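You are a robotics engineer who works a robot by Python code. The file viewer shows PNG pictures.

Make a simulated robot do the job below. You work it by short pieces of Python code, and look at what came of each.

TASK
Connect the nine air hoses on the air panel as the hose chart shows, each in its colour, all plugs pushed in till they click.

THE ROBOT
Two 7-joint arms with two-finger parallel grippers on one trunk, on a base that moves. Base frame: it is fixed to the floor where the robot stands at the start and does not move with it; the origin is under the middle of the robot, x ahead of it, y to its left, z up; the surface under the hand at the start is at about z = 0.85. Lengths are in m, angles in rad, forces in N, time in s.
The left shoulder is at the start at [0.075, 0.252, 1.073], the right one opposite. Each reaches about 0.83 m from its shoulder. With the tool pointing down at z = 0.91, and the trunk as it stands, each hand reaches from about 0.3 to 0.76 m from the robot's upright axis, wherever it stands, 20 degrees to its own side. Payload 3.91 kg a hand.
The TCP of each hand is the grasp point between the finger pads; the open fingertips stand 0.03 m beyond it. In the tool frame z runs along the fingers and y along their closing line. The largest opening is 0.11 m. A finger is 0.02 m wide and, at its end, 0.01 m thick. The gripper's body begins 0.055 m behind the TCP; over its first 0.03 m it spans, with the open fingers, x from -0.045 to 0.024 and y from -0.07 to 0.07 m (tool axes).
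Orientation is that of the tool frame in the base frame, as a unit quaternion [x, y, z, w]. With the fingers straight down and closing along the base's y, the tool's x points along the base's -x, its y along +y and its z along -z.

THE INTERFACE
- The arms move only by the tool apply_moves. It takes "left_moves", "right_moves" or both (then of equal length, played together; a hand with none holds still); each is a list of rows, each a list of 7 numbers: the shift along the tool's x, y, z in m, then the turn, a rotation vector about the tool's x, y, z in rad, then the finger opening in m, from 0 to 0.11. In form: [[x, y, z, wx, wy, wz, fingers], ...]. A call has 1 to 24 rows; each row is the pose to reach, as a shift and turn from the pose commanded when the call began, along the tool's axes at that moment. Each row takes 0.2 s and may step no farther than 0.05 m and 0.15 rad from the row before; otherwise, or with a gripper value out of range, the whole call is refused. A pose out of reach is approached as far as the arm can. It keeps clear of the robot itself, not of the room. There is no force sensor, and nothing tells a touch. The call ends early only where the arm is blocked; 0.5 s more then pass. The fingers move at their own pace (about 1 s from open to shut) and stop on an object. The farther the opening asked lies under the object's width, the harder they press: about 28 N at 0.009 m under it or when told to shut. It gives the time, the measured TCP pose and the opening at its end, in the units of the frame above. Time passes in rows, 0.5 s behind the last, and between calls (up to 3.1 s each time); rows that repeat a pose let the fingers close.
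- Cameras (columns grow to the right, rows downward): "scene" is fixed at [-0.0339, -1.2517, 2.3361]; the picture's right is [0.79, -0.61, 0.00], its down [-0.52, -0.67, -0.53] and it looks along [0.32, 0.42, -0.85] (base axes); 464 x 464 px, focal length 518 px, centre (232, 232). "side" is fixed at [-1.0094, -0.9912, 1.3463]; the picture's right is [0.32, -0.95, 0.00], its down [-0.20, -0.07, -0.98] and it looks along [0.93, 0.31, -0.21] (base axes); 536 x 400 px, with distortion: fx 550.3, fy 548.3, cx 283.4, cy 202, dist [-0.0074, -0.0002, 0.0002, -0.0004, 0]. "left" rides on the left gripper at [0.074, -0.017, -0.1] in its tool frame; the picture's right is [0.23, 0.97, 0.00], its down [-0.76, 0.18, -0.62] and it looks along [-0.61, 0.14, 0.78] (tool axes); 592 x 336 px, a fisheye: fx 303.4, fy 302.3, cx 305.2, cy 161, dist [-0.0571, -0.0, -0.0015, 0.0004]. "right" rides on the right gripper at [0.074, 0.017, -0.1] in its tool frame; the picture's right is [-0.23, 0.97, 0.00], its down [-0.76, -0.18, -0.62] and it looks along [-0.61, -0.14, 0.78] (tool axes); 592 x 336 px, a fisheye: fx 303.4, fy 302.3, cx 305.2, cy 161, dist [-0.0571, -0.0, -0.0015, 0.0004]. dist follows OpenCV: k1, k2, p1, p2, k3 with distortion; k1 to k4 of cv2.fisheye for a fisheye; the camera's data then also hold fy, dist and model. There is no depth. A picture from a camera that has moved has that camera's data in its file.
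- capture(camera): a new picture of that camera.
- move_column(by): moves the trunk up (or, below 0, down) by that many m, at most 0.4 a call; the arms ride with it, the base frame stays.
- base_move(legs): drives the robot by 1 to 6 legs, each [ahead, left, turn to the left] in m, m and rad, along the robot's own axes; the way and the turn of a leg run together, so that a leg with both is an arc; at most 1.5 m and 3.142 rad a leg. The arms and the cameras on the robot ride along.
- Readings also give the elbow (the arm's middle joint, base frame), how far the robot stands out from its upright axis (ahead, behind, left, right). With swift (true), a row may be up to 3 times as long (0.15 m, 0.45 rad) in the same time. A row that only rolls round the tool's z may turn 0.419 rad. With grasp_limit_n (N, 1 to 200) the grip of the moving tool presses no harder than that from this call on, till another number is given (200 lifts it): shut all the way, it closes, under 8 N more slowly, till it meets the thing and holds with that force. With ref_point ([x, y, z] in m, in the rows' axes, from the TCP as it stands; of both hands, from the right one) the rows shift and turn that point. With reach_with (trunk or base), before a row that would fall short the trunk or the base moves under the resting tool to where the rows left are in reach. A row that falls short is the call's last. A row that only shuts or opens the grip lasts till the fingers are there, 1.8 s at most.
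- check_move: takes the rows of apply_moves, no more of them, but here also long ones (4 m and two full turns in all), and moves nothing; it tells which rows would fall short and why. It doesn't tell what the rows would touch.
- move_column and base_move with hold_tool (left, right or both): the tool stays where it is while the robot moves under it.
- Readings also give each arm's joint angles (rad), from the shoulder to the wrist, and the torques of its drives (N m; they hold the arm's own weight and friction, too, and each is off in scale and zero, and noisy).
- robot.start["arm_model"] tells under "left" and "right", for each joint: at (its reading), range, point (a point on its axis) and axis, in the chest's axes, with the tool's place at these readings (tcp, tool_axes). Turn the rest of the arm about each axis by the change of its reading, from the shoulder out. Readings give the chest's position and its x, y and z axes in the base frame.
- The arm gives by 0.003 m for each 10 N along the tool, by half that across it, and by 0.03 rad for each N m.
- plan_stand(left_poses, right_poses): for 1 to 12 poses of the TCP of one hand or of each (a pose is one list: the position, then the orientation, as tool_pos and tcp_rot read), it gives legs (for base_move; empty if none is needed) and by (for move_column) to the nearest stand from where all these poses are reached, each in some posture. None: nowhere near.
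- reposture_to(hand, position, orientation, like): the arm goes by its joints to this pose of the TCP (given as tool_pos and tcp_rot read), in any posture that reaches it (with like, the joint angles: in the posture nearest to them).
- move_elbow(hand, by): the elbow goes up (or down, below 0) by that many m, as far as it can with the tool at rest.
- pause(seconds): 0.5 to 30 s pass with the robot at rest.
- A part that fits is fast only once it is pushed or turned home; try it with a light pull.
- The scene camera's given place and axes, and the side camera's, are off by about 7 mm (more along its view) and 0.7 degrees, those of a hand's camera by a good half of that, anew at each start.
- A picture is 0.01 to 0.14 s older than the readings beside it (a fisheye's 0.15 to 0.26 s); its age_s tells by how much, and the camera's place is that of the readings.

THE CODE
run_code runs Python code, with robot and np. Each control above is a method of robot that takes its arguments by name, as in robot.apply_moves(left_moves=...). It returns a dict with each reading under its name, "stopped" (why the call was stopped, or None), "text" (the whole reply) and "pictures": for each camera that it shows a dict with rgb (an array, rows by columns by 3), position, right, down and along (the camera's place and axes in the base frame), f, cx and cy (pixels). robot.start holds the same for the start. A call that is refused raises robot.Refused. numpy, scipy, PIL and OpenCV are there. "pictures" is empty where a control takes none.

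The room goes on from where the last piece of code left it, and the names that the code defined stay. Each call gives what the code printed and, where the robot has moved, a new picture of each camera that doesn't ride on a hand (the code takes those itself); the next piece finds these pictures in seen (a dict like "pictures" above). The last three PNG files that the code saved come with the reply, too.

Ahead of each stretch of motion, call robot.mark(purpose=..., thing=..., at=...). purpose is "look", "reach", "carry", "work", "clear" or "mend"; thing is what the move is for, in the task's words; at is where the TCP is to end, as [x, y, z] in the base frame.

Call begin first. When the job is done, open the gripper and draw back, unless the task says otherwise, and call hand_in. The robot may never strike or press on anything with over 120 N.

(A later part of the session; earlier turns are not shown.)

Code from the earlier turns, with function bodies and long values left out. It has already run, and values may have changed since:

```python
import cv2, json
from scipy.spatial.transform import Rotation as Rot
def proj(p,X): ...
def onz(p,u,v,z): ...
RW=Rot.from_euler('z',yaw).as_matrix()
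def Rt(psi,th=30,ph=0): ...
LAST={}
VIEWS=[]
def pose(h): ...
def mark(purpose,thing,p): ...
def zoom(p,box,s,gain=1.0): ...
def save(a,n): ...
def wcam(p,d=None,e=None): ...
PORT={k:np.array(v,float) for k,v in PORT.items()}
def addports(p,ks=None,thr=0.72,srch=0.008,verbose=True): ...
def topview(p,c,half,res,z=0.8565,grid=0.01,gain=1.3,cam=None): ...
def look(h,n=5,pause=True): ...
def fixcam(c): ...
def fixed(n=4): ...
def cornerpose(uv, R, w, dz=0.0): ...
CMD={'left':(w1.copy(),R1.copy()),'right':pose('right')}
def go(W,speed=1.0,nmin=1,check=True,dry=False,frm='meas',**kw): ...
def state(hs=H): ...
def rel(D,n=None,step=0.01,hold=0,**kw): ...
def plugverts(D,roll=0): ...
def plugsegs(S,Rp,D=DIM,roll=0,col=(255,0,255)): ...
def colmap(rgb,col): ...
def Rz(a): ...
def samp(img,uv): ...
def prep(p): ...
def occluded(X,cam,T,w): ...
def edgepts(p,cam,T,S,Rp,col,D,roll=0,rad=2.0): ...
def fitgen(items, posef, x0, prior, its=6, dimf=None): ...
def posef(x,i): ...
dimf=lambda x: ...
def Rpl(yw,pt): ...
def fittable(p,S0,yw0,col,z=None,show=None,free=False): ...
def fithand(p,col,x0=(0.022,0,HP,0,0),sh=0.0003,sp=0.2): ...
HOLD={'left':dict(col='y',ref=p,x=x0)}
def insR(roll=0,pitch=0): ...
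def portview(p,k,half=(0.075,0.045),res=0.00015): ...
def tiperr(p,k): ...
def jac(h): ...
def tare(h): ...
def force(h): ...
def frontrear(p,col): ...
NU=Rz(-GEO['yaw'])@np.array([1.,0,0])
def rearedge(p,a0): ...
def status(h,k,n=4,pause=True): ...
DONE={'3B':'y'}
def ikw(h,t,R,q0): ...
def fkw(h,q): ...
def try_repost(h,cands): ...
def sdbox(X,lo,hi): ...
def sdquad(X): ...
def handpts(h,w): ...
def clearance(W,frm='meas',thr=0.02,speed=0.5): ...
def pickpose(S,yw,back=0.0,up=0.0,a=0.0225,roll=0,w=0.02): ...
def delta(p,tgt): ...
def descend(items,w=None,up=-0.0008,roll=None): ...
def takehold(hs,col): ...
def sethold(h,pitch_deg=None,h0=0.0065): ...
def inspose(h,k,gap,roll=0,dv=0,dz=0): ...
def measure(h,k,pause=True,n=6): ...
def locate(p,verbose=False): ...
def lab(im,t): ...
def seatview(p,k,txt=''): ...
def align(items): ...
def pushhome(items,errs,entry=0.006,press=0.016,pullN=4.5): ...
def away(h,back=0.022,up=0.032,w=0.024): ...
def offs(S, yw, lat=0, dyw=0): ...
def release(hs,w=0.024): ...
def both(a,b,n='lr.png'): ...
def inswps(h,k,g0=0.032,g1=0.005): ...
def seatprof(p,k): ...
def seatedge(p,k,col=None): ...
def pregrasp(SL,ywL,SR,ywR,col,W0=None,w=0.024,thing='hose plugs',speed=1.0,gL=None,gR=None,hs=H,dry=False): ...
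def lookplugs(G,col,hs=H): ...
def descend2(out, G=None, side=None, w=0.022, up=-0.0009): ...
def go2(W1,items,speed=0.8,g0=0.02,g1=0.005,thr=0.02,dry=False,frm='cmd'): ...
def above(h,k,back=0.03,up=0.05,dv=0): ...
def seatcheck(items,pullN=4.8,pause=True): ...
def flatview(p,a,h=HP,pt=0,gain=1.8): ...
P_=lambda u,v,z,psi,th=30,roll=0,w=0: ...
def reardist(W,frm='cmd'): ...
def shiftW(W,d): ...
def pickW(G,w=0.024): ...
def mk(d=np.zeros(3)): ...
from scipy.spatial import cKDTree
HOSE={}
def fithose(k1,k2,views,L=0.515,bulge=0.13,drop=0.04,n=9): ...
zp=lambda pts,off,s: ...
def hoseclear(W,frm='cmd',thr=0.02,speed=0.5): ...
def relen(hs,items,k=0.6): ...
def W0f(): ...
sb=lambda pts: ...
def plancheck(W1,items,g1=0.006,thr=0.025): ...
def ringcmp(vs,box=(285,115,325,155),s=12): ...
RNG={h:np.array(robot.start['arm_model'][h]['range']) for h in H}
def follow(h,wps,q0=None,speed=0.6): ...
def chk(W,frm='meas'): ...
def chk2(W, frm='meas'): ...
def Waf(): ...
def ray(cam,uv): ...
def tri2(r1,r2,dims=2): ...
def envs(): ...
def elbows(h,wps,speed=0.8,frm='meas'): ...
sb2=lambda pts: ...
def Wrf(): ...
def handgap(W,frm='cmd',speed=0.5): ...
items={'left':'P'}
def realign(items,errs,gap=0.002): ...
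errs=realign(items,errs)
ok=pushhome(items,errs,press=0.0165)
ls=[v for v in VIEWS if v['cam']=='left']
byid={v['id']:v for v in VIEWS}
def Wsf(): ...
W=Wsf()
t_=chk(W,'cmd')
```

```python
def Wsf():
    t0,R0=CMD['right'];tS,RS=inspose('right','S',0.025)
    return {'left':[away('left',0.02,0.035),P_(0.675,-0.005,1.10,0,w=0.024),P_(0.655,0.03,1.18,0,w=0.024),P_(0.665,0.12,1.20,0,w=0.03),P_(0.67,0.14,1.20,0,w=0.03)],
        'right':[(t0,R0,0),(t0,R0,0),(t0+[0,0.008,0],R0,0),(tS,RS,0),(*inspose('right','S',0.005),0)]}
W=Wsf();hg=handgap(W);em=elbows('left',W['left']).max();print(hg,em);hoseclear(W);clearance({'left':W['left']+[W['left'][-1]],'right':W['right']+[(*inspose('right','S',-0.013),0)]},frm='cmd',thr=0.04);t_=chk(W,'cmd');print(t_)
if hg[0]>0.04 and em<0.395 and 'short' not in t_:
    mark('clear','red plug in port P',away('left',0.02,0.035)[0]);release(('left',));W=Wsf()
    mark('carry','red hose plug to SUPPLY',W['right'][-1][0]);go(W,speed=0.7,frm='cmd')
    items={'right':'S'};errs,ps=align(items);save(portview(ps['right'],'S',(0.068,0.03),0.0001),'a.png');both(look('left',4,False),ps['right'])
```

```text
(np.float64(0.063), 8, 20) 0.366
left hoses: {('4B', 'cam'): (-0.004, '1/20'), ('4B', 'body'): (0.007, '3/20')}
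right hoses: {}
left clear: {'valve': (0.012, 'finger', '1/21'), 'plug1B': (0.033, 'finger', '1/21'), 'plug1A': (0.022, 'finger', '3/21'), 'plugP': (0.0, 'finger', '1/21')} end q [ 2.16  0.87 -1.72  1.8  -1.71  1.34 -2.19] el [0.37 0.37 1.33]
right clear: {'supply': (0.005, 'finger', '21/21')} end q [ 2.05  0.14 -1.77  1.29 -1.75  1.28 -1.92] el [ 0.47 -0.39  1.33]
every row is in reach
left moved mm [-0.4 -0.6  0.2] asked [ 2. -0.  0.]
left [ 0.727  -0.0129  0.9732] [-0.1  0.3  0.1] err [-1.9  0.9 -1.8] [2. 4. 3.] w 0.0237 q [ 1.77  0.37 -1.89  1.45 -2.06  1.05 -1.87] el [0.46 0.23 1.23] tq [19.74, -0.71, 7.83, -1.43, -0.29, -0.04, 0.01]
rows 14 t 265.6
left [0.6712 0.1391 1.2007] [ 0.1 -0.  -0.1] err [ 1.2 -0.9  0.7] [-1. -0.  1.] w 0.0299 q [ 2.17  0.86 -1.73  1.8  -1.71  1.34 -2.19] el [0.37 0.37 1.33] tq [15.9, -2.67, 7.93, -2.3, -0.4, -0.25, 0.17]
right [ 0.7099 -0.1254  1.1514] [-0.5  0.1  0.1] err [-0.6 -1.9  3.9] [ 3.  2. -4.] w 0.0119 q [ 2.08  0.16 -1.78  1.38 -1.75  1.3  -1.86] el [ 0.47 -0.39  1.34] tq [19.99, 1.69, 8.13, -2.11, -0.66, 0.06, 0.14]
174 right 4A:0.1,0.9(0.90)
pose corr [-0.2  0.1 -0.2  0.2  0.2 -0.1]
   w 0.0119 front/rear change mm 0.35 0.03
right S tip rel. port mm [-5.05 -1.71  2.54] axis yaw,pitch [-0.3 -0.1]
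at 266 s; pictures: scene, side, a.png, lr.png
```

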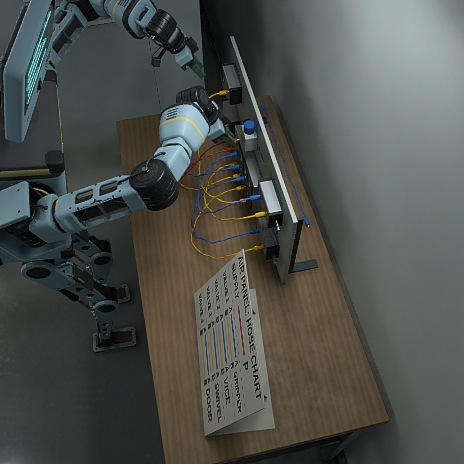

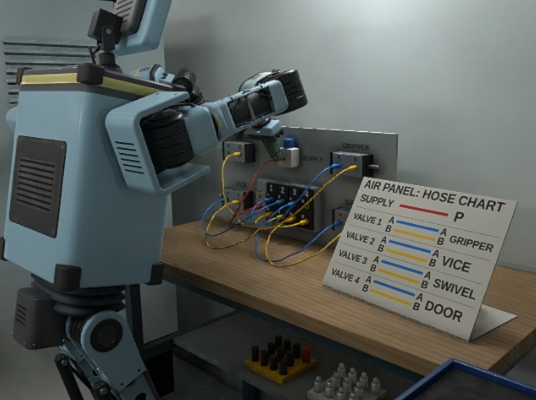

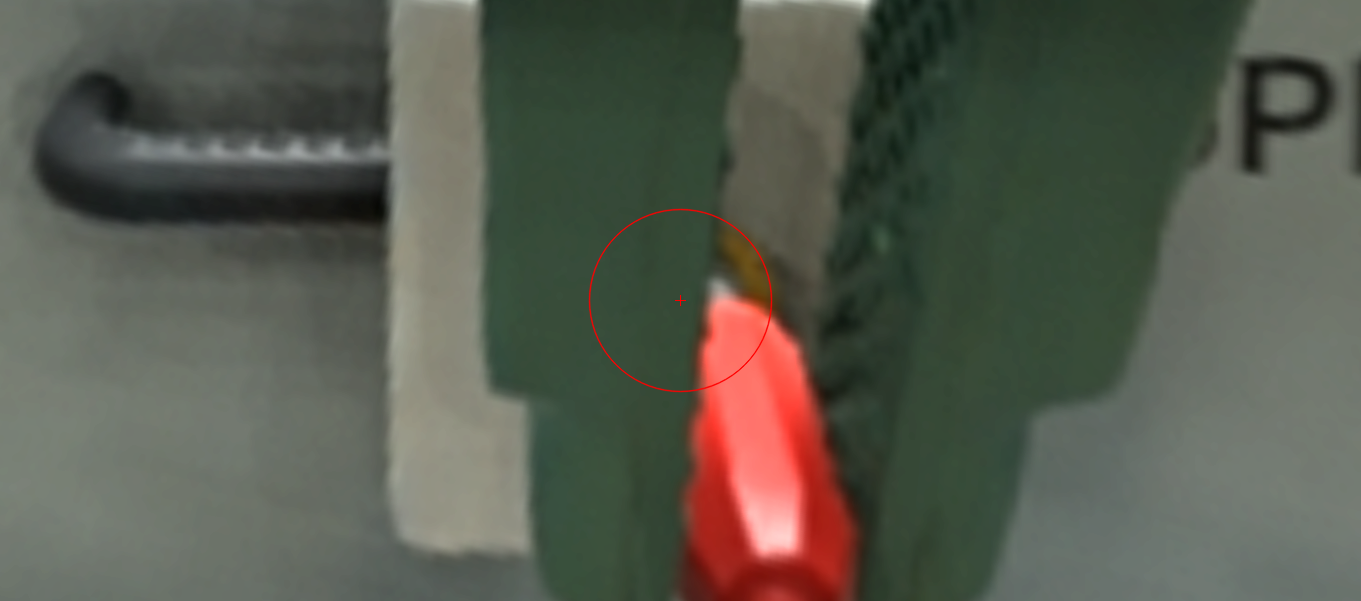

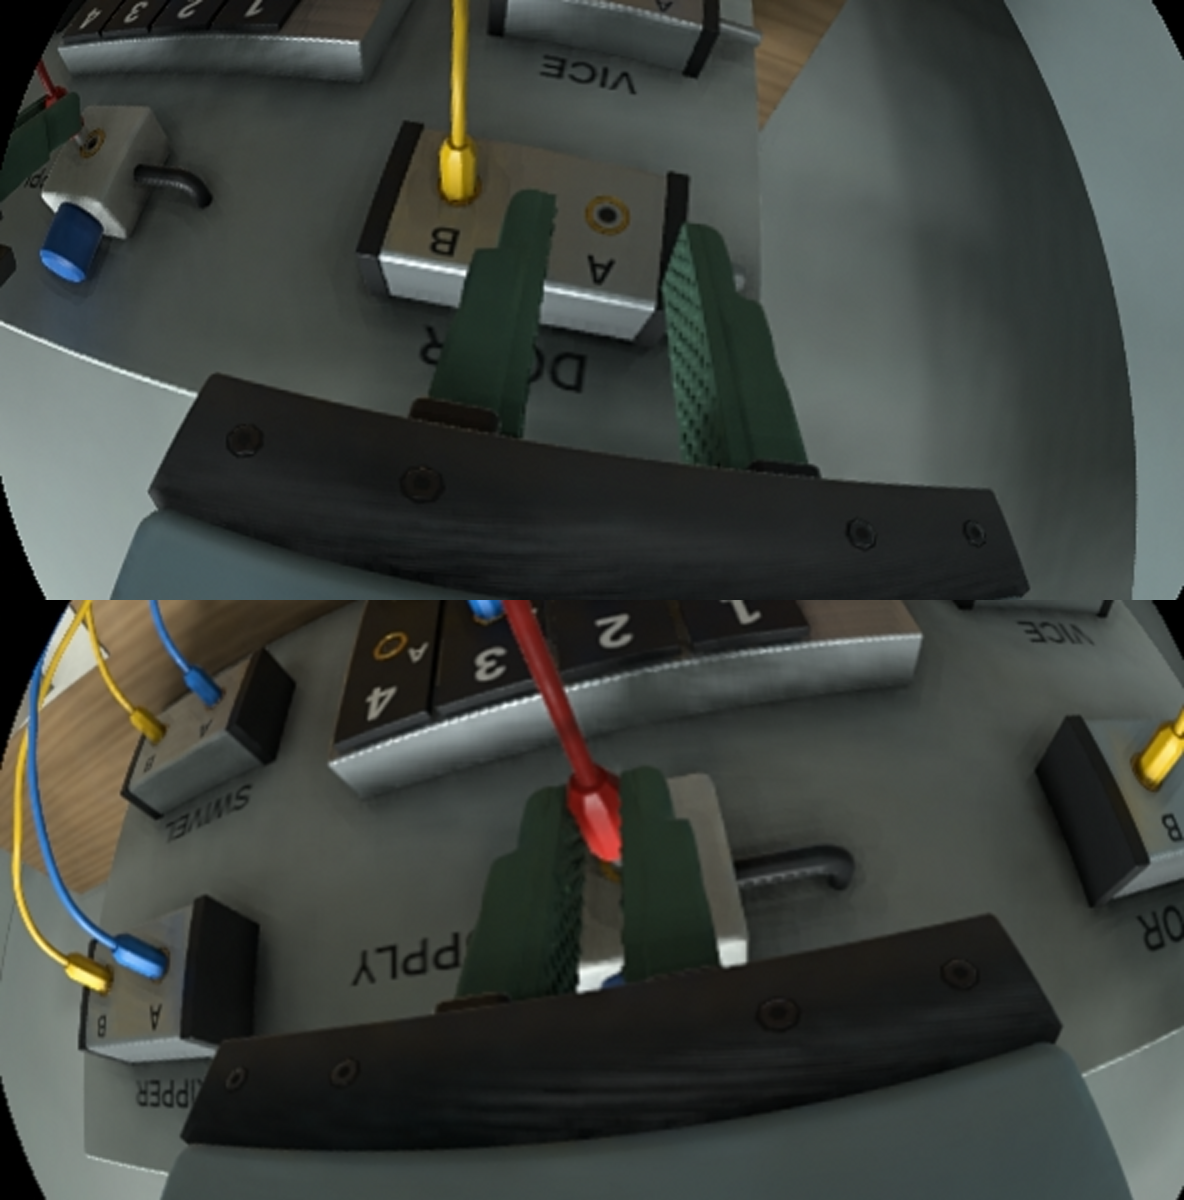

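```python
errs=realign(items,errs);pl_=look('left',8,False);addports(pl_,thr=0.8,srch=0.004);locate(pl_)
c_=proj(wcam(pl_),PORT['S'])[0].round().astype(int);im=zoom(pl_,(c_[0]-30,c_[1]-30,c_[0]+20,c_[1]+20),14,1.8)
for d_ in (0,0.002,0.014,0.044):
    q_=(proj(wcam(pl_),PORT['S']-NU*d_)[0]-(c_-30)+0.5)*14-0.5;cv2.drawMarker(im,tuple(q_.round().astype(int).tolist()),(0,255,255),0,10,1)
save(im,'b.png')
```

```text
right moved mm [ 3.7  3.5 -1.7] asked [ 3.1  1.4 -2. ]
right [ 0.7136 -0.122   1.1495] [-0.5  0.1  0. ] err [-0.   0.2  4. ] [ 1.  1. -4.] w 0.0119 q [ 2.07  0.15 -1.78  1.36 -1.75  1.3  -1.87] el [ 0.47 -0.39  1.33] tq [19.95, 0.72, 8.26, -1.85, -0.6, 0.06, 0.13]
176 right 4A:1.4,1.8(0.86)
pose corr [-0.7 -0.4 -0.2 -0.2  0.4 -0.3]
   w 0.0119 front/rear change mm 0.44 -0.01
right S tip rel. port mm [-2.28  1.6   1.13] axis yaw,pitch [-0.2  0. ]
177 left dA:0.8,0.4(0.98)
at 268 s; pictures: scene, side, a.png, b.png
```

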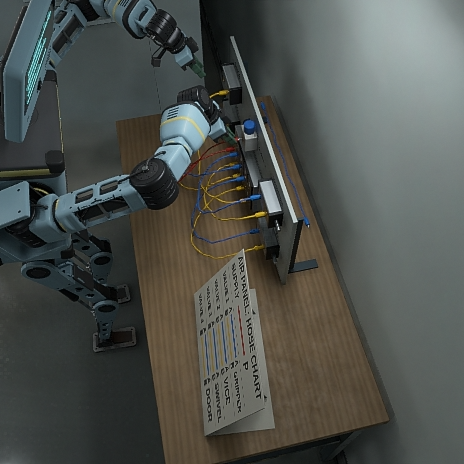

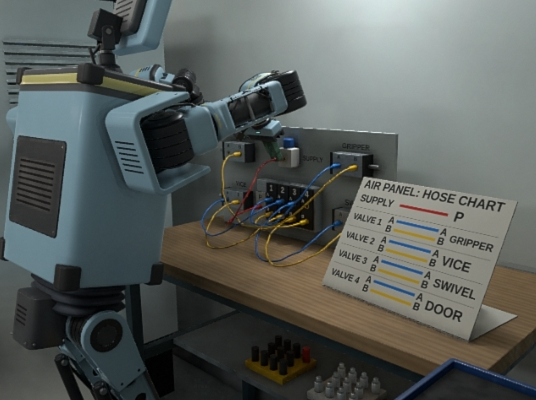

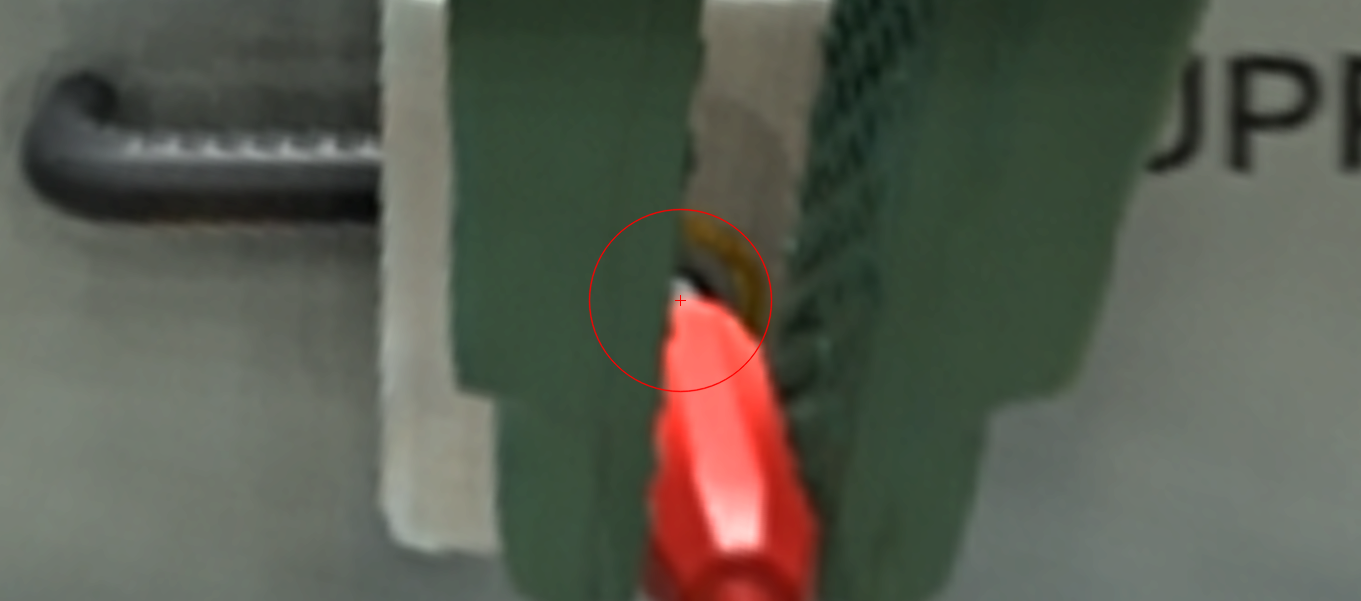

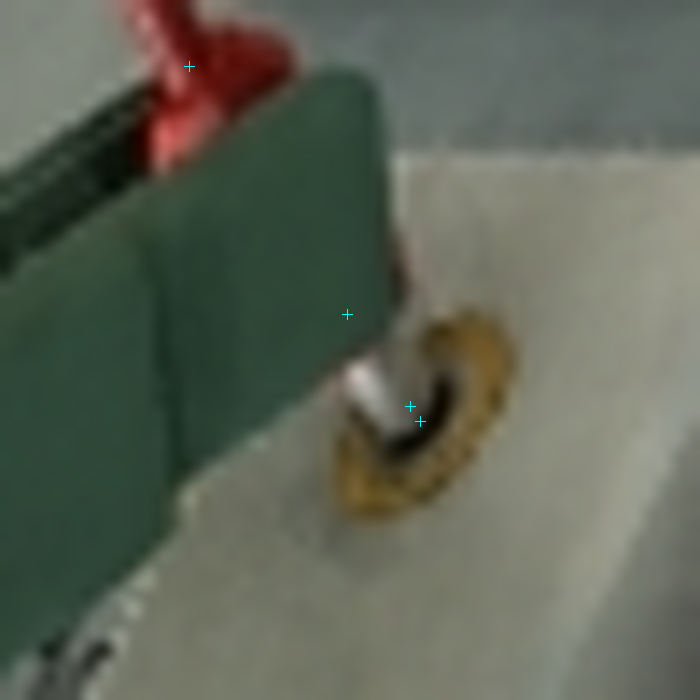

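```python
errs['right']=np.array([-0.0023,0.0010,0.0009])
ok=pushhome(items,errs,press=0.0165);print(ok,DONE)
rs=[v for v in VIEWS if v['cam']=='right'];save(ringcmp(rs[-2:],(285,112,325,152)),'a.png')
pl_=look('left',8,False);save(zoom(pl_,(c_[0]-30,c_[1]-30,c_[0]+20,c_[1]+20),14,1.8),'lr.png')
```

```text
right moved mm [ 5.5 -1.2 -0.9] asked [ 8.3 -0.8 -0.7]
right [ 0.7189 -0.1229  1.1485] [-0.4  0.3  0.1] err [-3.   0.1  3.7] [ 1.  6. -2.] w 0.0119 q [ 2.06  0.14 -1.78  1.32 -1.75  1.29 -1.9 ] el [ 0.47 -0.39  1.33] tq [21.2, 0.97, 8.29, -2.76, -1.05, -0.29, 0.09]
right pushes with N [2.7 1.5 0.2]
right depth about 3.2
right moved mm [9.2 0.3 1. ] asked [16.5 -0.1  0. ]
right [ 0.7281 -0.1226  1.1495] [-0.4  1.1 -0.1] err [-10.3   0.4   4.7] [-2. 20. -2.] w 0.0119 q [ 2.05  0.12 -1.77  1.24 -1.73  1.29 -1.96] el [ 0.48 -0.38  1.33] tq [24.03, 3.59, 8.59, -6.86, -3.64, -2.08, 0.07]
right pushes with N [19.2  4.3  1.3]
right S tip rel. port mm [12.54  0.35  0.33] axis yaw,pitch [-0.2 -1.2]
   slip in fingers mm 0.05
right moved mm [-0.2  0.4 -2.6] asked [-12.5   0.1  -0. ]
right [ 0.7279 -0.1223  1.147 ] [-0.7 -0.5  0.1] err [2.  0.7 2.2] [ 2. -9. -7.] w 0.0119 q [ 2.06  0.14 -1.78  1.3  -1.76  1.28 -1.91] el [ 0.47 -0.39  1.33] tq [20.38, -0.67, 8.73, -0.58, 0.36, 0.38, 0.09]
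right pushes with N [-5.9  0.8  0.5]
right pushes with N [-7.   0.6  0.6]
right S tip rel. port mm [12.72  0.25 -0.03] axis yaw,pitch [-0.3  0.5]
   slip in fingers mm 0.09
>> right S depth 13.19 12.67 edge 6.71 6.02 forces 19.2 -7.0
True {'3B': 'y', 'sB': 'y', '3A': 'b', 'sA': 'b', 'vB': 'y', '2B': 'y', '1B': 'y', 'gB': 'y', 'dB': 'y', '4B': 'y', '1A': 'b', 'gA': 'b', 'vA': 'b', '2A': 'b', 'P': 'r', 'S': 'r'}
at 271 s; pictures: scene, side, b.png, a.png, lr.png
```

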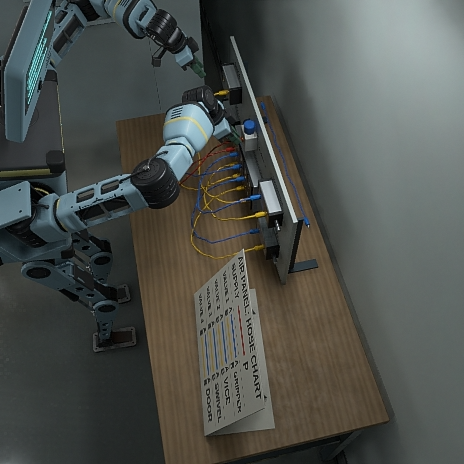

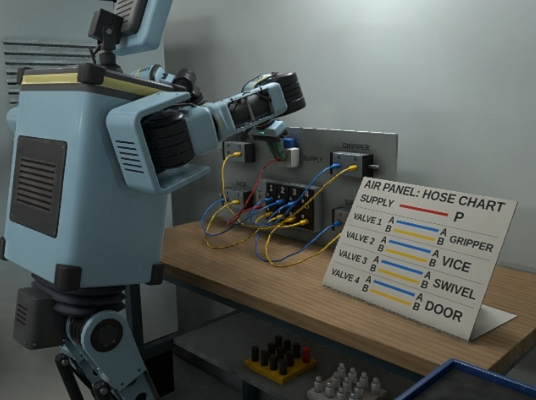

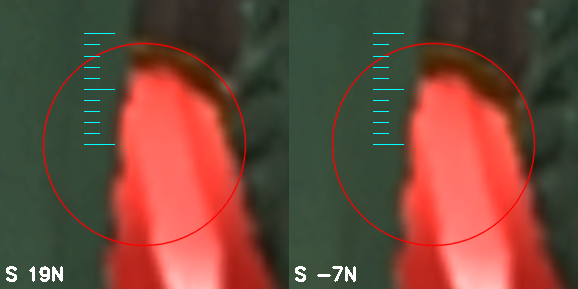

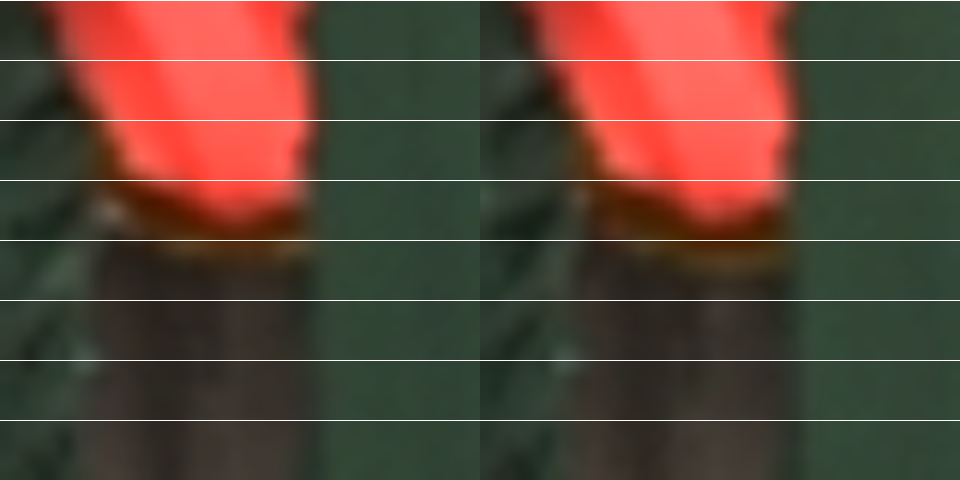

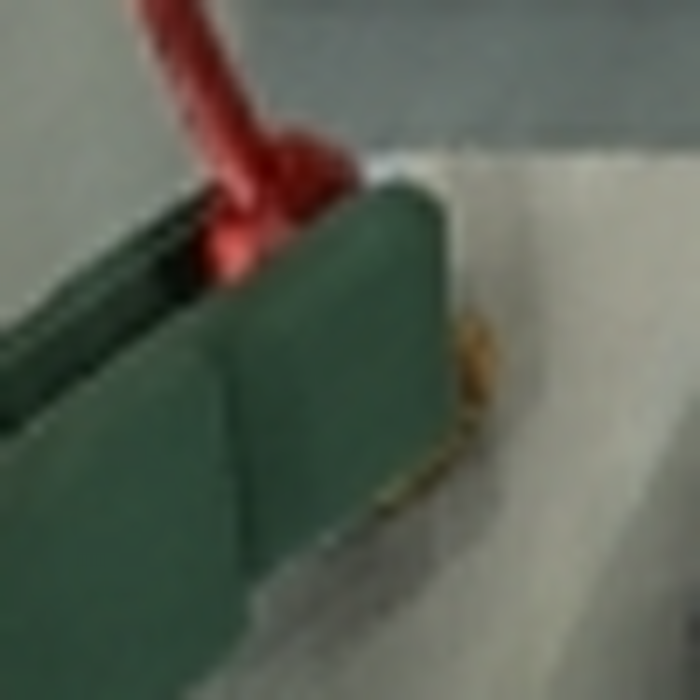

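```python
a,b=fixed(8);save(zoom(a,(0,180,230,464),4,1.7),'sc.png');save(zoom(b,(0,200,400,400),4,1.7),'sd.png')
save(np.hstack([zoom(a,(235,80,295,160),10,1.8),cv2.resize(topview(a,(0.9,0.2),(0.14,0.14),0.0004,z=0.8565,grid=0.04,cam=a,gain=1.8),(800,800))]),'a.png')
def quatB(R): return Rot.from_matrix(RW@R).as_quat().tolist()
for ps_,th in [(-45,45),(-55,40),(-35,50),(-60,30)]:
    R=Rt(ps_,th);r=robot.plan_stand(left_poses=[[*(RW@np.array([0.925,0.255,0.88])).tolist(),*quatB(R)]]);print(ps_,th,r and r['text'])
```

```text
-45 45 legs: [[0.15, 0.075, 0.0]]
by: -0.1
-55 40 legs: [[0.075, 0.15, 0.0], [0.0, 0.0, -0.524]]
by: -0.1
-35 50 legs: [[0.15, 0.075, 0.0]]
by: -0.1
-60 30 legs: [[0.075, 0.15, 0.0], [0.0, 0.0, -0.524]]
by: -0.1
at 271 s; pictures: scene, side, sc.png, sd.png, a.png
```

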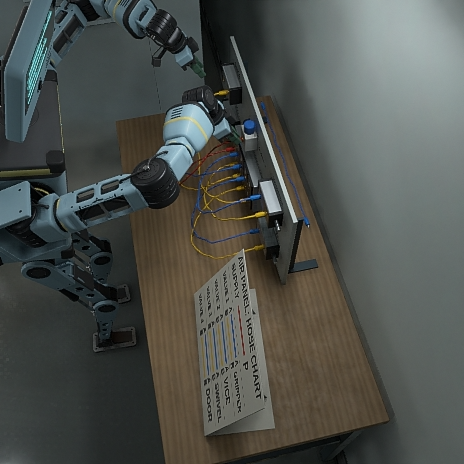

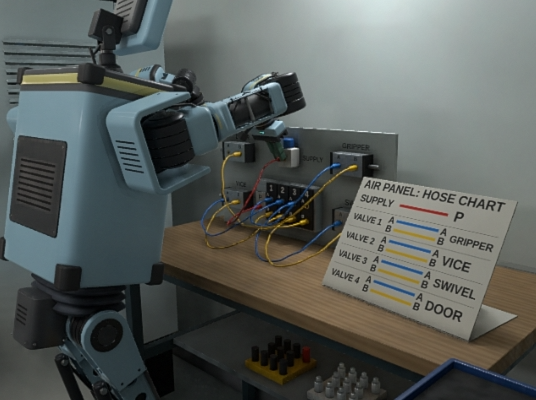

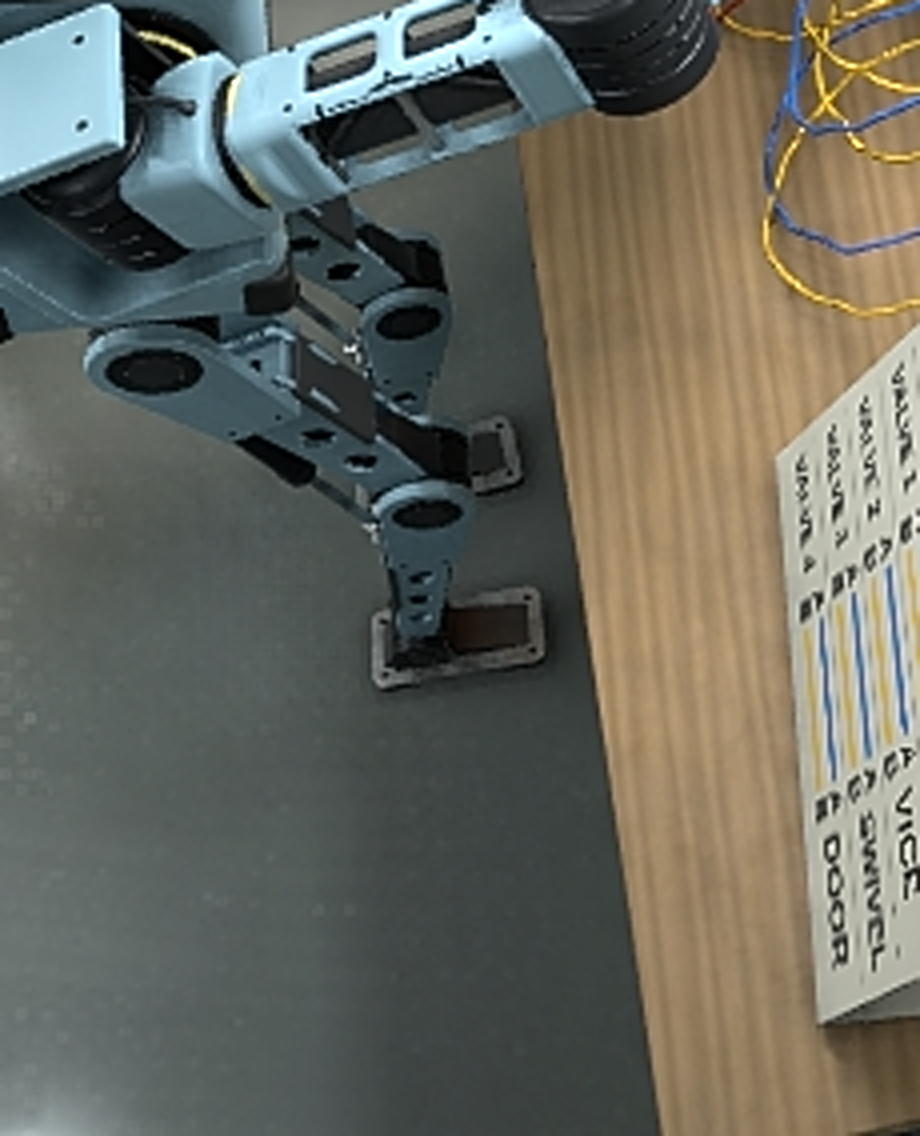

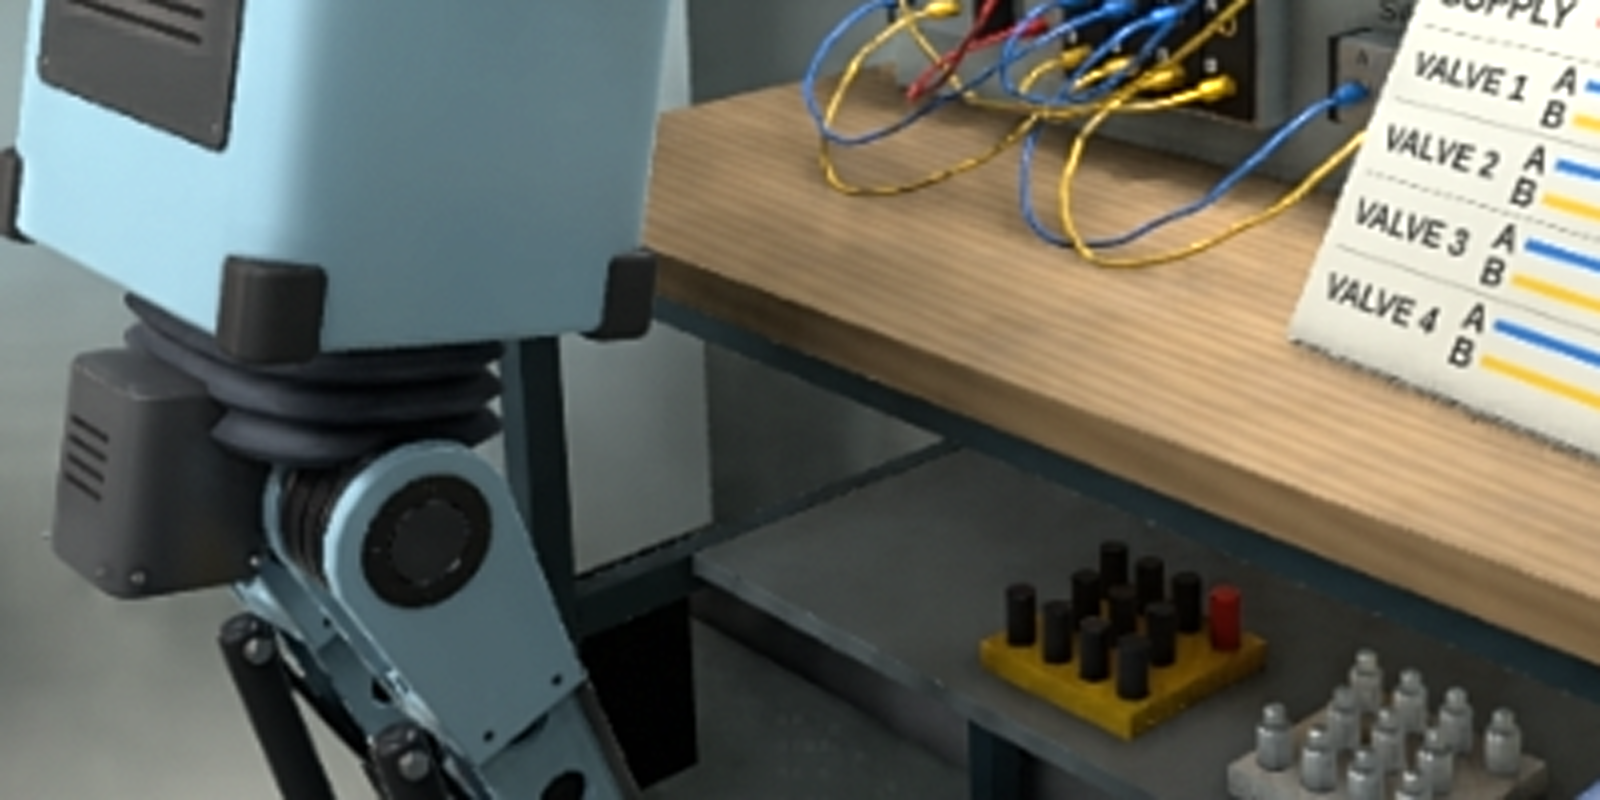

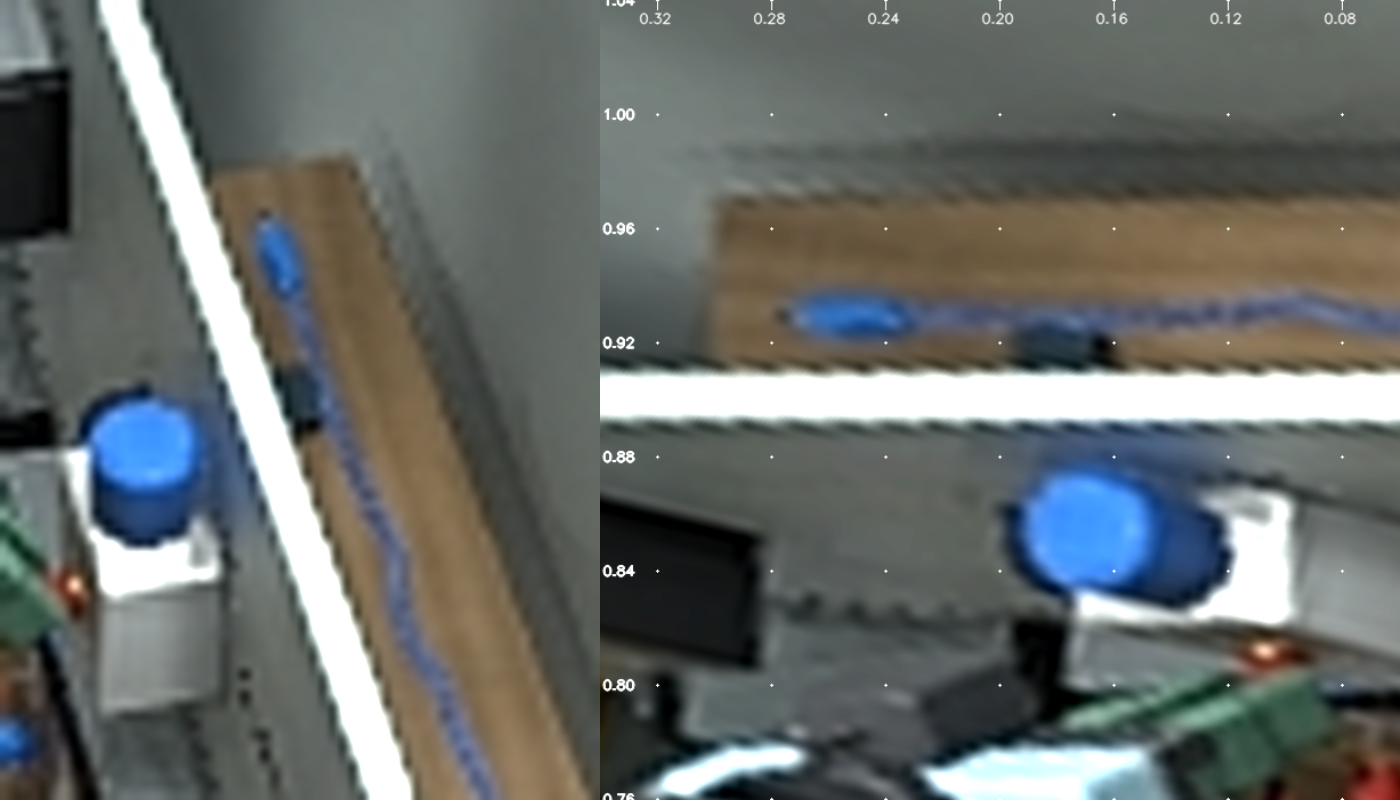

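```python
cp=np.array(LAST['chest position'])@RW;ca=RW.T@np.array(LAST['chest axes']).T;print('chest',cp.round(3))
P1,P2=tri2(ray(a,*zp([(293,296)],(0,180),4)[0]),ray(b,*zp([(652,325)],(0,200),4)[0]),3);print('bottom front right',P1.round(3),P2.round(3),'in chest',(ca.T@(P1-cp)).round(3))
o,d=ray(a,63,160);
for z in (1.32,1.36,1.40): X=onz(a,63,160,z);print('top front right',X.round(3),(ca.T@(X-cp)).round(3))
print('feet',[onz(a,*uv,0.02).round(3) for uv in zp([(545,590),(545,660),(375,615),(378,688),(515,420),(522,482)],(0,180),4)])
for z in (0.38,0.42,0.46): print('knees',[onz(a,*uv,z).round(3) for uv in zp([(425,513),(472,490),(408,322),(447,300)],(0,180),4)])
P1,P2=tri2(ray(a,*zp([(152,371)],(0,180),4)[0]),ray(b,*zp([(427,540)],(0,200),4)[0]),3);print('hip disc',P1.round(3),P2.round(3))
def onplane(cam,uv,ax,val): o,d=ray(cam,*uv);return (o+d*(val-o[ax])/d[ax]).round(3)
for v_ in (0.24,0.26,0.28): print('leg edges',[onplane(b,uv,1,v_) for uv in zp([(500,380),(522,380),(560,380),(580,620)],(0,200),4)])
print('shelf',[onplane(b,uv,1,0.26) for uv in zp([(693,560)],(0,200),4)], [onplane(b,uv,0,0.375) for uv in zp([(660,305),(660,325),(1200,560)],(0,200),4)])
print(robot.start['chest position'] if 'chest position' in robot.start else '', robot.start.get('chest axes'), robot.start.get('stands out'))
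```

```text
chest [ 0.13  -0.122  1.247]
bottom front right [ 0.173 -0.281  0.911] [ 0.178 -0.286  0.907] in chest [ 0.11  -0.159 -0.32 ]
top front right [ 0.259 -0.257  1.32 ] [ 0.109 -0.136  0.098]
top front right [ 0.268 -0.292  1.36 ] [ 0.11  -0.171  0.139]
top front right [ 0.277 -0.327  1.4  ] [ 0.11  -0.207  0.18 ]
feet [array([ 0.235, -0.199,  0.02 ]), array([ 0.224, -0.284,  0.02 ]), array([ 0.038, -0.185,  0.02 ]), array([ 0.033, -0.274,  0.02 ]), array([0.228, 0.028, 0.02 ]), array([ 0.226, -0.056,  0.02 ])]
knees [array([ 0.167, -0.239,  0.38 ]), array([ 0.217, -0.224,  0.38 ]), array([ 0.172, -0.015,  0.38 ]), array([0.215, 0.002, 0.38 ])]
knees [array([ 0.174, -0.257,  0.42 ]), array([ 0.222, -0.243,  0.42 ]), array([ 0.178, -0.038,  0.42 ]), array([ 0.221, -0.021,  0.42 ])]
knees [array([ 0.181, -0.276,  0.46 ]), array([ 0.228, -0.262,  0.46 ]), array([ 0.185, -0.062,  0.46 ]), array([ 0.226, -0.045,  0.46 ])]
hip disc [ 0.035 -0.269  0.819] [ 0.037 -0.271  0.818]
leg edges [array([0.373, 0.24 , 0.677]), array([0.393, 0.24 , 0.671]), array([0.428, 0.24 , 0.66 ]), array([0.432, 0.24 , 0.439])]
leg edges [array([0.384, 0.26 , 0.668]), array([0.405, 0.26 , 0.662]), array([0.44 , 0.26 , 0.652]), array([0.444, 0.26 , 0.427])]
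leg edges [array([0.395, 0.28 , 0.659]), array([0.416, 0.28 , 0.653]), array([0.452, 0.28 , 0.643]), array([0.456, 0.28 , 0.415])]
shelf [array([0.564, 0.26 , 0.441])] [array([0.375, 0.004, 0.798]), array([0.375, 0.005, 0.782]), array([ 0.375, -0.533,  0.771])]
[0.0575, -0.002, 1.0833] [[0.8516, 0.0, -0.5241], [0.0, 1.0, 0.0], [0.5241, 0.0, 0.8516]] [0.417, 0.309, 0.31, 0.579]
at 271 s; pictures: none, as the robot has not moved
```

```python
def fakebase(d):
    class C:
        def __enter__(s):
            s.cp=list(LAST['chest position']);LAST['chest position']=(np.array(s.cp)+RW@np.array([*d,0])).tolist()
        def __exit__(s,*a): LAST['chest position']=s.cp
    return C()
def interp(p0,wps,step=0.02,ang=0.08):
    o=[];t0,R0=p0[:2]
    for t,R,w_ in wps:
        rv=Rot.from_matrix(R@R0.T).as_rotvec();n=int(max(np.linalg.norm(t-t0)/step,np.linalg.norm(rv)/ang))+1
        o+=[(t0+(t-t0)*f,Rot.from_rotvec(rv*f).as_matrix()@R0,w_) for f in np.arange(1,n+1)/n];t0,R0=t,R
    return o
def simarm(h,seq,q,thr=0.05):
    B=envs();best={};em=-9;err=0;Q=[]
    for i,(t,R,w_) in enumerate(seq):
        q,e=ikw(h,t,R,q);tt,RR,pts=fkw(h,q);err=max(err,np.linalg.norm(tt-t));em=max(em,pts[3][1]);Q.append(q);Pp,rad,nm=handpts(h,max(w_,0.012));X=Pp@R.T+t
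        arm=np.vstack([np.linspace(pts[5],pts[3],8)[1:],np.linspace(pts[3],pts[1],6)[1:]]);X=np.vstack([X,arm]);rad=np.r_[rad,np.full(len(arm),.06)];nm=nm+['arm']*len(arm)
        ds={k:sdbox(X,*b_)-rad for k,b_ in B.items()};ds['chart']=sdquad(X)-rad;ds['table']=np.where(np.array(nm)=='finger',1,sdbox(X,(.355,-.97,.81),(.976,.31,.85))-rad)
        for k,P in HOSE.items(): ds['hose'+k]=cKDTree(P).query(X)[0]-rad+0.02
        for k,d in ds.items():
            j=d.argmin()
            if d[j]<best.get(k,(9,))[0]: best[k]=(round(float(d[j]),3),nm[j],f'{i+1}/{len(seq)}')
    Q=np.array(Q);print(h,'err %.3f elbow vmax %.3f q4min %.2f'%(err,em,Q[:,3].min()),'margins',np.minimum(Q-RNG[h][:,0],RNG[h][:,1]-Q).min(0).round(2),'el',pts[3].round(2),'\n   ',{k:v for k,v in best.items() if v[0]<thr});return q
PB=np.array([0.932,0.2535]);D=np.array([0.165,0.0]);D3=np.array([*D,0])
def revpose(ps_,th,up=0.0,back=0.0,w=0.045,c=PB):
    R=Rt(ps_,th);d=np.array([np.cos(np.radians(ps_)),np.sin(np.radians(ps_))]);return (*[cornerpose(c-d*(0.001+back),R,w,up)],R,w)
pre=P_(0.73,0.12,1.30,0,35,w=0.04)
for ps_,th in [(-35,45),(-40,45),(-45,45)]:
    print('---',ps_,th);q=simarm('left',interp(pose('left'),[pre]),np.array(LAST['left_joint angles']))
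    post=(pre[0]+D3,pre[1],pre[2]);gp=revpose(ps_,th)
    wps=[P_(0.95,0.26,1.29,-8,42,w=0.045),P_(0.965,0.32,1.16,-22,45,w=0.045),P_(0.94,0.295,0.99,ps_+3,th,w=0.045),revpose(ps_,th,0.03,0.005),gp]
    with fakebase(D): q=simarm('left',interp(post,wps),q)
    print(chk({'left':[pre]+shiftW({'left':wps},-D3)['left']}))
```

```text
--- -35 45
left err 0.000 elbow vmax 0.358 q4min 1.45 margins [0.71 1.06 0.85 0.77 1.16 0.62 0.65] el [0.4  0.31 1.37] 
    {}
left err 0.019 elbow vmax 0.394 q4min 1.03 margins [0.72 1.09 0.02 1.   0.02 0.65 0.02] el [0.57 0.34 1.21] 
    {'panel': (0.028, 'body', '30/32'), 'postL': (0.03, 'body', '30/32'), 'footL': (0.009, 'finger', '32/32'), 'drod': (0.047, 'arm', '28/32'), 'lockers': (0.028, 'arm', '19/32'), 'table': (0.026, 'cam', '32/32')}
left hand would fall short: row 10, 11, 12, 13, 14, 15, 16, 17, 18, 19, 20, 21, 22 (row 10: joint 7 at its end (1 is at the shoulder); short by 0.014 m and 0.035 rad; another posture of the arm reaches the last pose; with reach_with the robot looks for a place from which the rows are in reach)
--- -40 45
left err 0.000 elbow vmax 0.358 q4min 1.45 margins [0.71 1.06 0.85 0.77 1.16 0.62 0.65] el [0.4  0.31 1.37] 
    {}
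left err 0.073 elbow vmax 0.405 q4min 0.95 margins [0.72 1.09 0.02 0.92 0.02 0.65 0.02] el [0.58 0.33 1.21] 
    {'panel': (0.031, 'arm', '24/32'), 'postL': (0.035, 'body', '32/32'), 'footL': (0.01, 'finger', '32/32'), 'lockers': (0.017, 'arm', '25/32'), 'table': (0.03, 'cam', '32/32')}
left hand would fall short: row 10, 11, 12, 13, 14, 15, 16, 17, 18, 19, 20, 21, 22 (row 10: joint 7 at its end (1 is at the shoulder); short by 0.012 m and 0.035 rad; another posture of the arm reaches the last pose; with reach_with the robot looks for a place from which the rows are in reach)
--- -45 45
left err 0.000 elbow vmax 0.358 q4min 1.45 margins [0.71 1.06 0.85 0.77 1.16 0.62 0.65] el [0.4  0.31 1.37] 
    {}
left err 0.074 elbow vmax 0.400 q4min 0.85 margins [0.68 1.06 0.02 0.82 0.02 0.65 0.02] el [0.58 0.32 1.2 ] 
    {'panel': (0.039, 'arm', '24/32'), 'postL': (0.038, 'body', '30/32'), 'footL': (0.01, 'finger', '32/32'), 'lockers': (0.022, 'arm', '23/32'), 'table': (0.035, 'cam', '32/32')}
left hand would fall short: row 10, 11, 12, 13, 14, 15, 16, 17, 18, 19, 20, 21, 22 (row 10: joint 7 at its end (1 is at the shoulder); short by 0.012 m and 0.035 rad; another posture of the arm reaches the last pose; with reach_with the robot looks for a place from which the rows are in reach)
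at 271 s; pictures: scene, side
```

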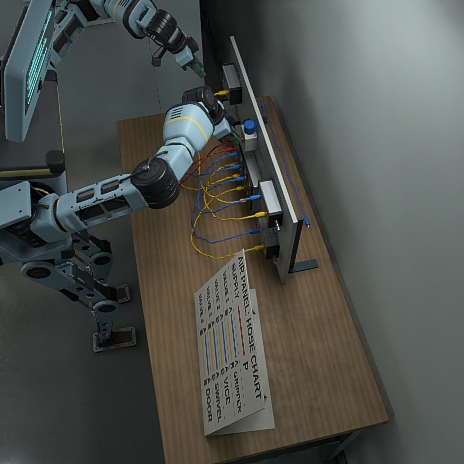

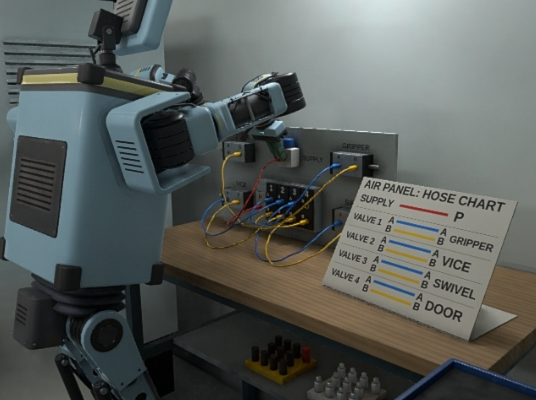

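```python
Rf=lambda ps_,th:Rt(ps_+180,-th)
F_=lambda u,v,z,ps_,th=45,w=0:(np.array([u,v,z]),Rf(ps_,th),w)
def revpose(ps_,th,up=0.0,back=0.0,w=0.045,c=PB):
    R=Rf(ps_,th);d=np.array([np.cos(np.radians(ps_)),np.sin(np.radians(ps_)),0]);cn=np.array([*c,0.85+up])-d*(0.001+back)
    return (cn-R@np.array([-0.01,0,0.03]),R,w)
def rollto(p0,p1,n=4):
    # way points from p0 to p1 that add half a turn about the fingers, counter-clockwise from above
    R1=p1[1]@Rz(np.pi);rv=Rot.from_matrix(R1@p0[1].T).as_rotvec()
    return [(p0[0]+(p1[0]-p0[0])*min(1,f*1.6),Rot.from_rotvec(rv*f).as_matrix()@p0[1]@Rz(-np.pi*f),p1[2]) for f in np.arange(1,n+1)/n]
pre=F_(0.72,0.12,1.31,0,35,w=0.04);Wroll=rollto(pose('left'),pre)
for ps_,th in [(-35,45),(-45,45),(-45,35),(-55,40)]:
    print('---',ps_,th);q=simarm('left',interp(pose('left'),Wroll),np.array(LAST['left_joint angles']))
    post=(pre[0]+D3,pre[1],pre[2]);gp=revpose(ps_,th)
    wps=[F_(0.95,0.26,1.29,-8,42,w=0.045),F_(0.965,0.32,1.16,-22,45,w=0.045),F_(0.94,0.295,0.99,ps_+3,th,w=0.045),revpose(ps_,th,0.03,0.005),gp]
    with fakebase(D): q=simarm('left',interp(post,wps),q)
    print(q.round(2),chk({'left':Wroll+shiftW({'left':wps},-D3)['left']}))
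```

```text
--- -35 45
left err 0.000 elbow vmax 0.363 q4min 1.45 margins [0.72 1.07 0.84 0.73 1.16 0.55 0.89] el [0.4  0.32 1.36] 
    {}
left err 0.000 elbow vmax 0.387 q4min 1.03 margins [0.75 1.11 0.99 1.   1.17 0.59 2.17] el [0.52 0.36 1.13] 
    {'panel': (0.028, 'body', '30/32'), 'postL': (0.03, 'body', '30/32'), 'footL': (0.008, 'finger', '32/32'), 'lockers': (0.035, 'arm', '21/32'), 'table': (0.035, 'body', '32/32')}
[ 1.26  0.85 -1.39  1.03 -1.16  0.55 -0.84] every row is in reach
--- -45 45
left err 0.000 elbow vmax 0.363 q4min 1.45 margins [0.72 1.07 0.84 0.73 1.16 0.55 0.89] el [0.4  0.32 1.36] 
    {}
left err 0.000 elbow vmax 0.383 q4min 0.85 margins [0.75 1.11 0.99 0.82 1.17 0.59 1.83] el [0.54 0.34 1.12] 
    {'panel': (0.042, 'body', '32/32'), 'postL': (0.038, 'body', '31/32'), 'footL': (0.01, 'finger', '32/32'), 'lockers': (0.039, 'arm', '19/32'), 'table': (0.035, 'body', '32/32')}
[ 1.25  0.78 -1.3   0.85 -1.02  0.76 -1.17] every row is in reach
--- -45 35
left err 0.000 elbow vmax 0.363 q4min 1.45 margins [0.72 1.07 0.84 0.73 1.16 0.55 0.89] el [0.4  0.32 1.36] 
    {}
left err 0.000 elbow vmax 0.380 q4min 0.83 margins [0.75 1.11 0.99 0.79 1.17 0.59 2.03] el [0.56 0.33 1.14] 
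    {'panel': (0.042, 'body', '32/32'), 'postL': (0.038, 'body', '30/32'), 'footL': (0.007, 'finger', '32/32'), 'lockers': (0.042, 'arm', '15/32')}
[ 1.35  0.73 -1.43  0.83 -1.18  0.83 -0.97] every row is in reach
--- -55 40
left err 0.000 elbow vmax 0.363 q4min 1.45 margins [0.72 1.07 0.84 0.73 1.16 0.55 0.89] el [0.4  0.32 1.36] 
    {}
left err 0.000 elbow vmax 0.380 q4min 0.60 margins [0.75 1.05 0.99 0.56 1.17 0.59 1.64] el [0.57 0.31 1.12] 
    {'postL': (0.044, 'body', '32/32'), 'footL': (0.011, 'finger', '32/32'), 'lockers': (0.041, 'arm', '22/32'), 'table': (0.043, 'body', '32/32')}
[ 1.32  0.65 -1.31  0.6  -1.03  0.99 -1.36] every row is in reach
at 271 s; pictures: scene, side
```

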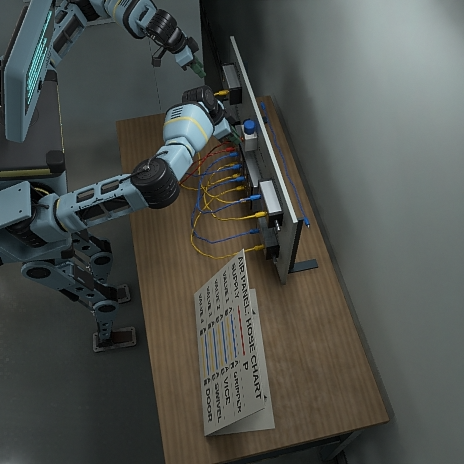

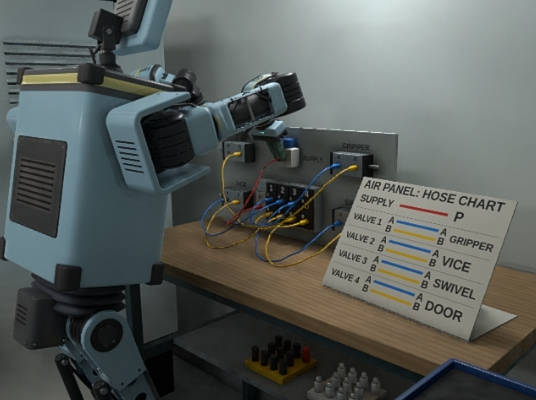

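```python
D=np.array([0.155,0.0]);D3=np.array([*D,0]);E=np.array([-0.055,0.0]);E3=np.array([*E,0])
pre=F_(0.72,0.12,1.31,0,35,w=0.04);Wroll=rollto(pose('left'),pre)
q0=simarm('left',interp(pose('left'),Wroll),np.array(LAST['left_joint angles']))
wps=[F_(0.94,0.26,1.29,-10,42,w=0.045),F_(0.955,0.315,1.16,-28,42,w=0.045),F_(0.935,0.29,0.99,-46,42,w=0.045),revpose(-50,42,0.03,0.005),revpose(-50,42)]
lift=[F_(0.92,0.29,0.95,-45,42),F_(0.925,0.30,1.15,-35,42),F_(0.88,0.30,1.33,-15,42),F_(0.815,0.295,1.44,3,38)]
with fakebase(D): q1=simarm('left',interp((pre[0]+D3,pre[1]),wps),q0);q2=simarm('left',interp(wps[-1],lift),q1)
print(chk({'left':Wroll+shiftW({'left':wps+lift},-D3)['left']}))
st=(lift[-1][0]-D3+E3,lift[-1][1],0);print(st[0])
for nm_,lay in {'a':[F_(0.52,0.25,1.45,-25,30),F_(0.51,0.12,1.44,-80,18),F_(0.50,-0.07,1.42,-110,12),F_(0.47,0.05,1.27,-100,0),F_(0.46,0.22,1.05,-92,-10),F_(0.45,0.18,0.885,-90,12)],
                'b':[F_(0.52,0.25,1.45,-25,30),F_(0.51,0.12,1.44,-80,25),F_(0.50,-0.07,1.40,-110,25),F_(0.47,0.05,1.25,-100,15),F_(0.46,0.22,1.05,-92,5),F_(0.45,0.16,0.885,-90,20)]}.items():
    with fakebase(E): q3=simarm('left',interp(st,lay),q2)
    Wall=Wroll+shiftW({'left':lift[-1:]},-D3)['left']+shiftW({'left':lay},-E3)['left'];print(nm_,chk({'left':Wall,'right':[P_(0.6,-0.3,1.2,-20)]+[P_(0.55,-0.5,1.1,-50)]*(len(Wall)-1)}))
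```

```text
left err 0.000 elbow vmax 0.363 q4min 1.45 margins [0.72 1.07 0.84 0.73 1.16 0.55 0.89] el [0.4  0.32 1.36] 
    {}
left err 0.000 elbow vmax 0.370 q4min 0.63 margins [0.75 1.06 0.99 0.59 1.18 0.59 1.7 ] el [0.55 0.31 1.12] 
    {'panel': (0.048, 'body', '32/32'), 'postL': (0.041, 'body', '32/32'), 'footL': (0.01, 'finger', '32/32'), 'lockers': (0.046, 'arm', '22/32'), 'table': (0.04, 'body', '32/32')}
left err 0.000 elbow vmax 0.398 q4min 0.72 margins [0.54 1.12 1.12 0.68 1.23 0.33 1.78] el [0.48 0.37 1.38] 
    {'postL': (0.045, 'body', '1/32'), 'footL': (0.035, 'finger', '1/32'), 'lockers': (0.024, 'arm', '21/32')}
left hand would fall short: row 24 (row 24: joint 7 at its end (1 is at the shoulder); short by 0.028 m and 2.985 rad; another posture of the arm reaches the last pose; with reach_with the robot looks for a place from which the rows are in reach)
[0.605 0.295 1.44 ]
left err 0.000 elbow vmax 0.423 q4min 1.08 margins [0.51 0.62 0.66 0.41 1.16 0.02 2.2 ] el [0.26 0.42 1.2 ] 
    {'lockers': (-0.001, 'arm', '59/63')}
a left hand would fall short: row 11, 12, 13 (row 11: joint 7 at its end (1 is at the shoulder); short by 0.014 m and 2.531 rad; another posture of the arm reaches the last pose; with reach_with the robot looks for a place from which the rows are in reach)
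left err 0.000 elbow vmax 0.437 q4min 1.22 margins [0.51 0.72 0.92 0.45 1.24 0.04 2.16] el [0.24 0.42 1.18] 
    {'lockers': (-0.015, 'arm', '54/63')}
b left hand would fall short: row 11, 12, 13 (row 11: joint 7 at its end (1 is at the shoulder); short by 0.01 m and 2.513 rad; another posture of the arm reaches the last pose; with reach_with the robot looks for a place from which the rows are in reach)
at 271 s; pictures: scene, side
```

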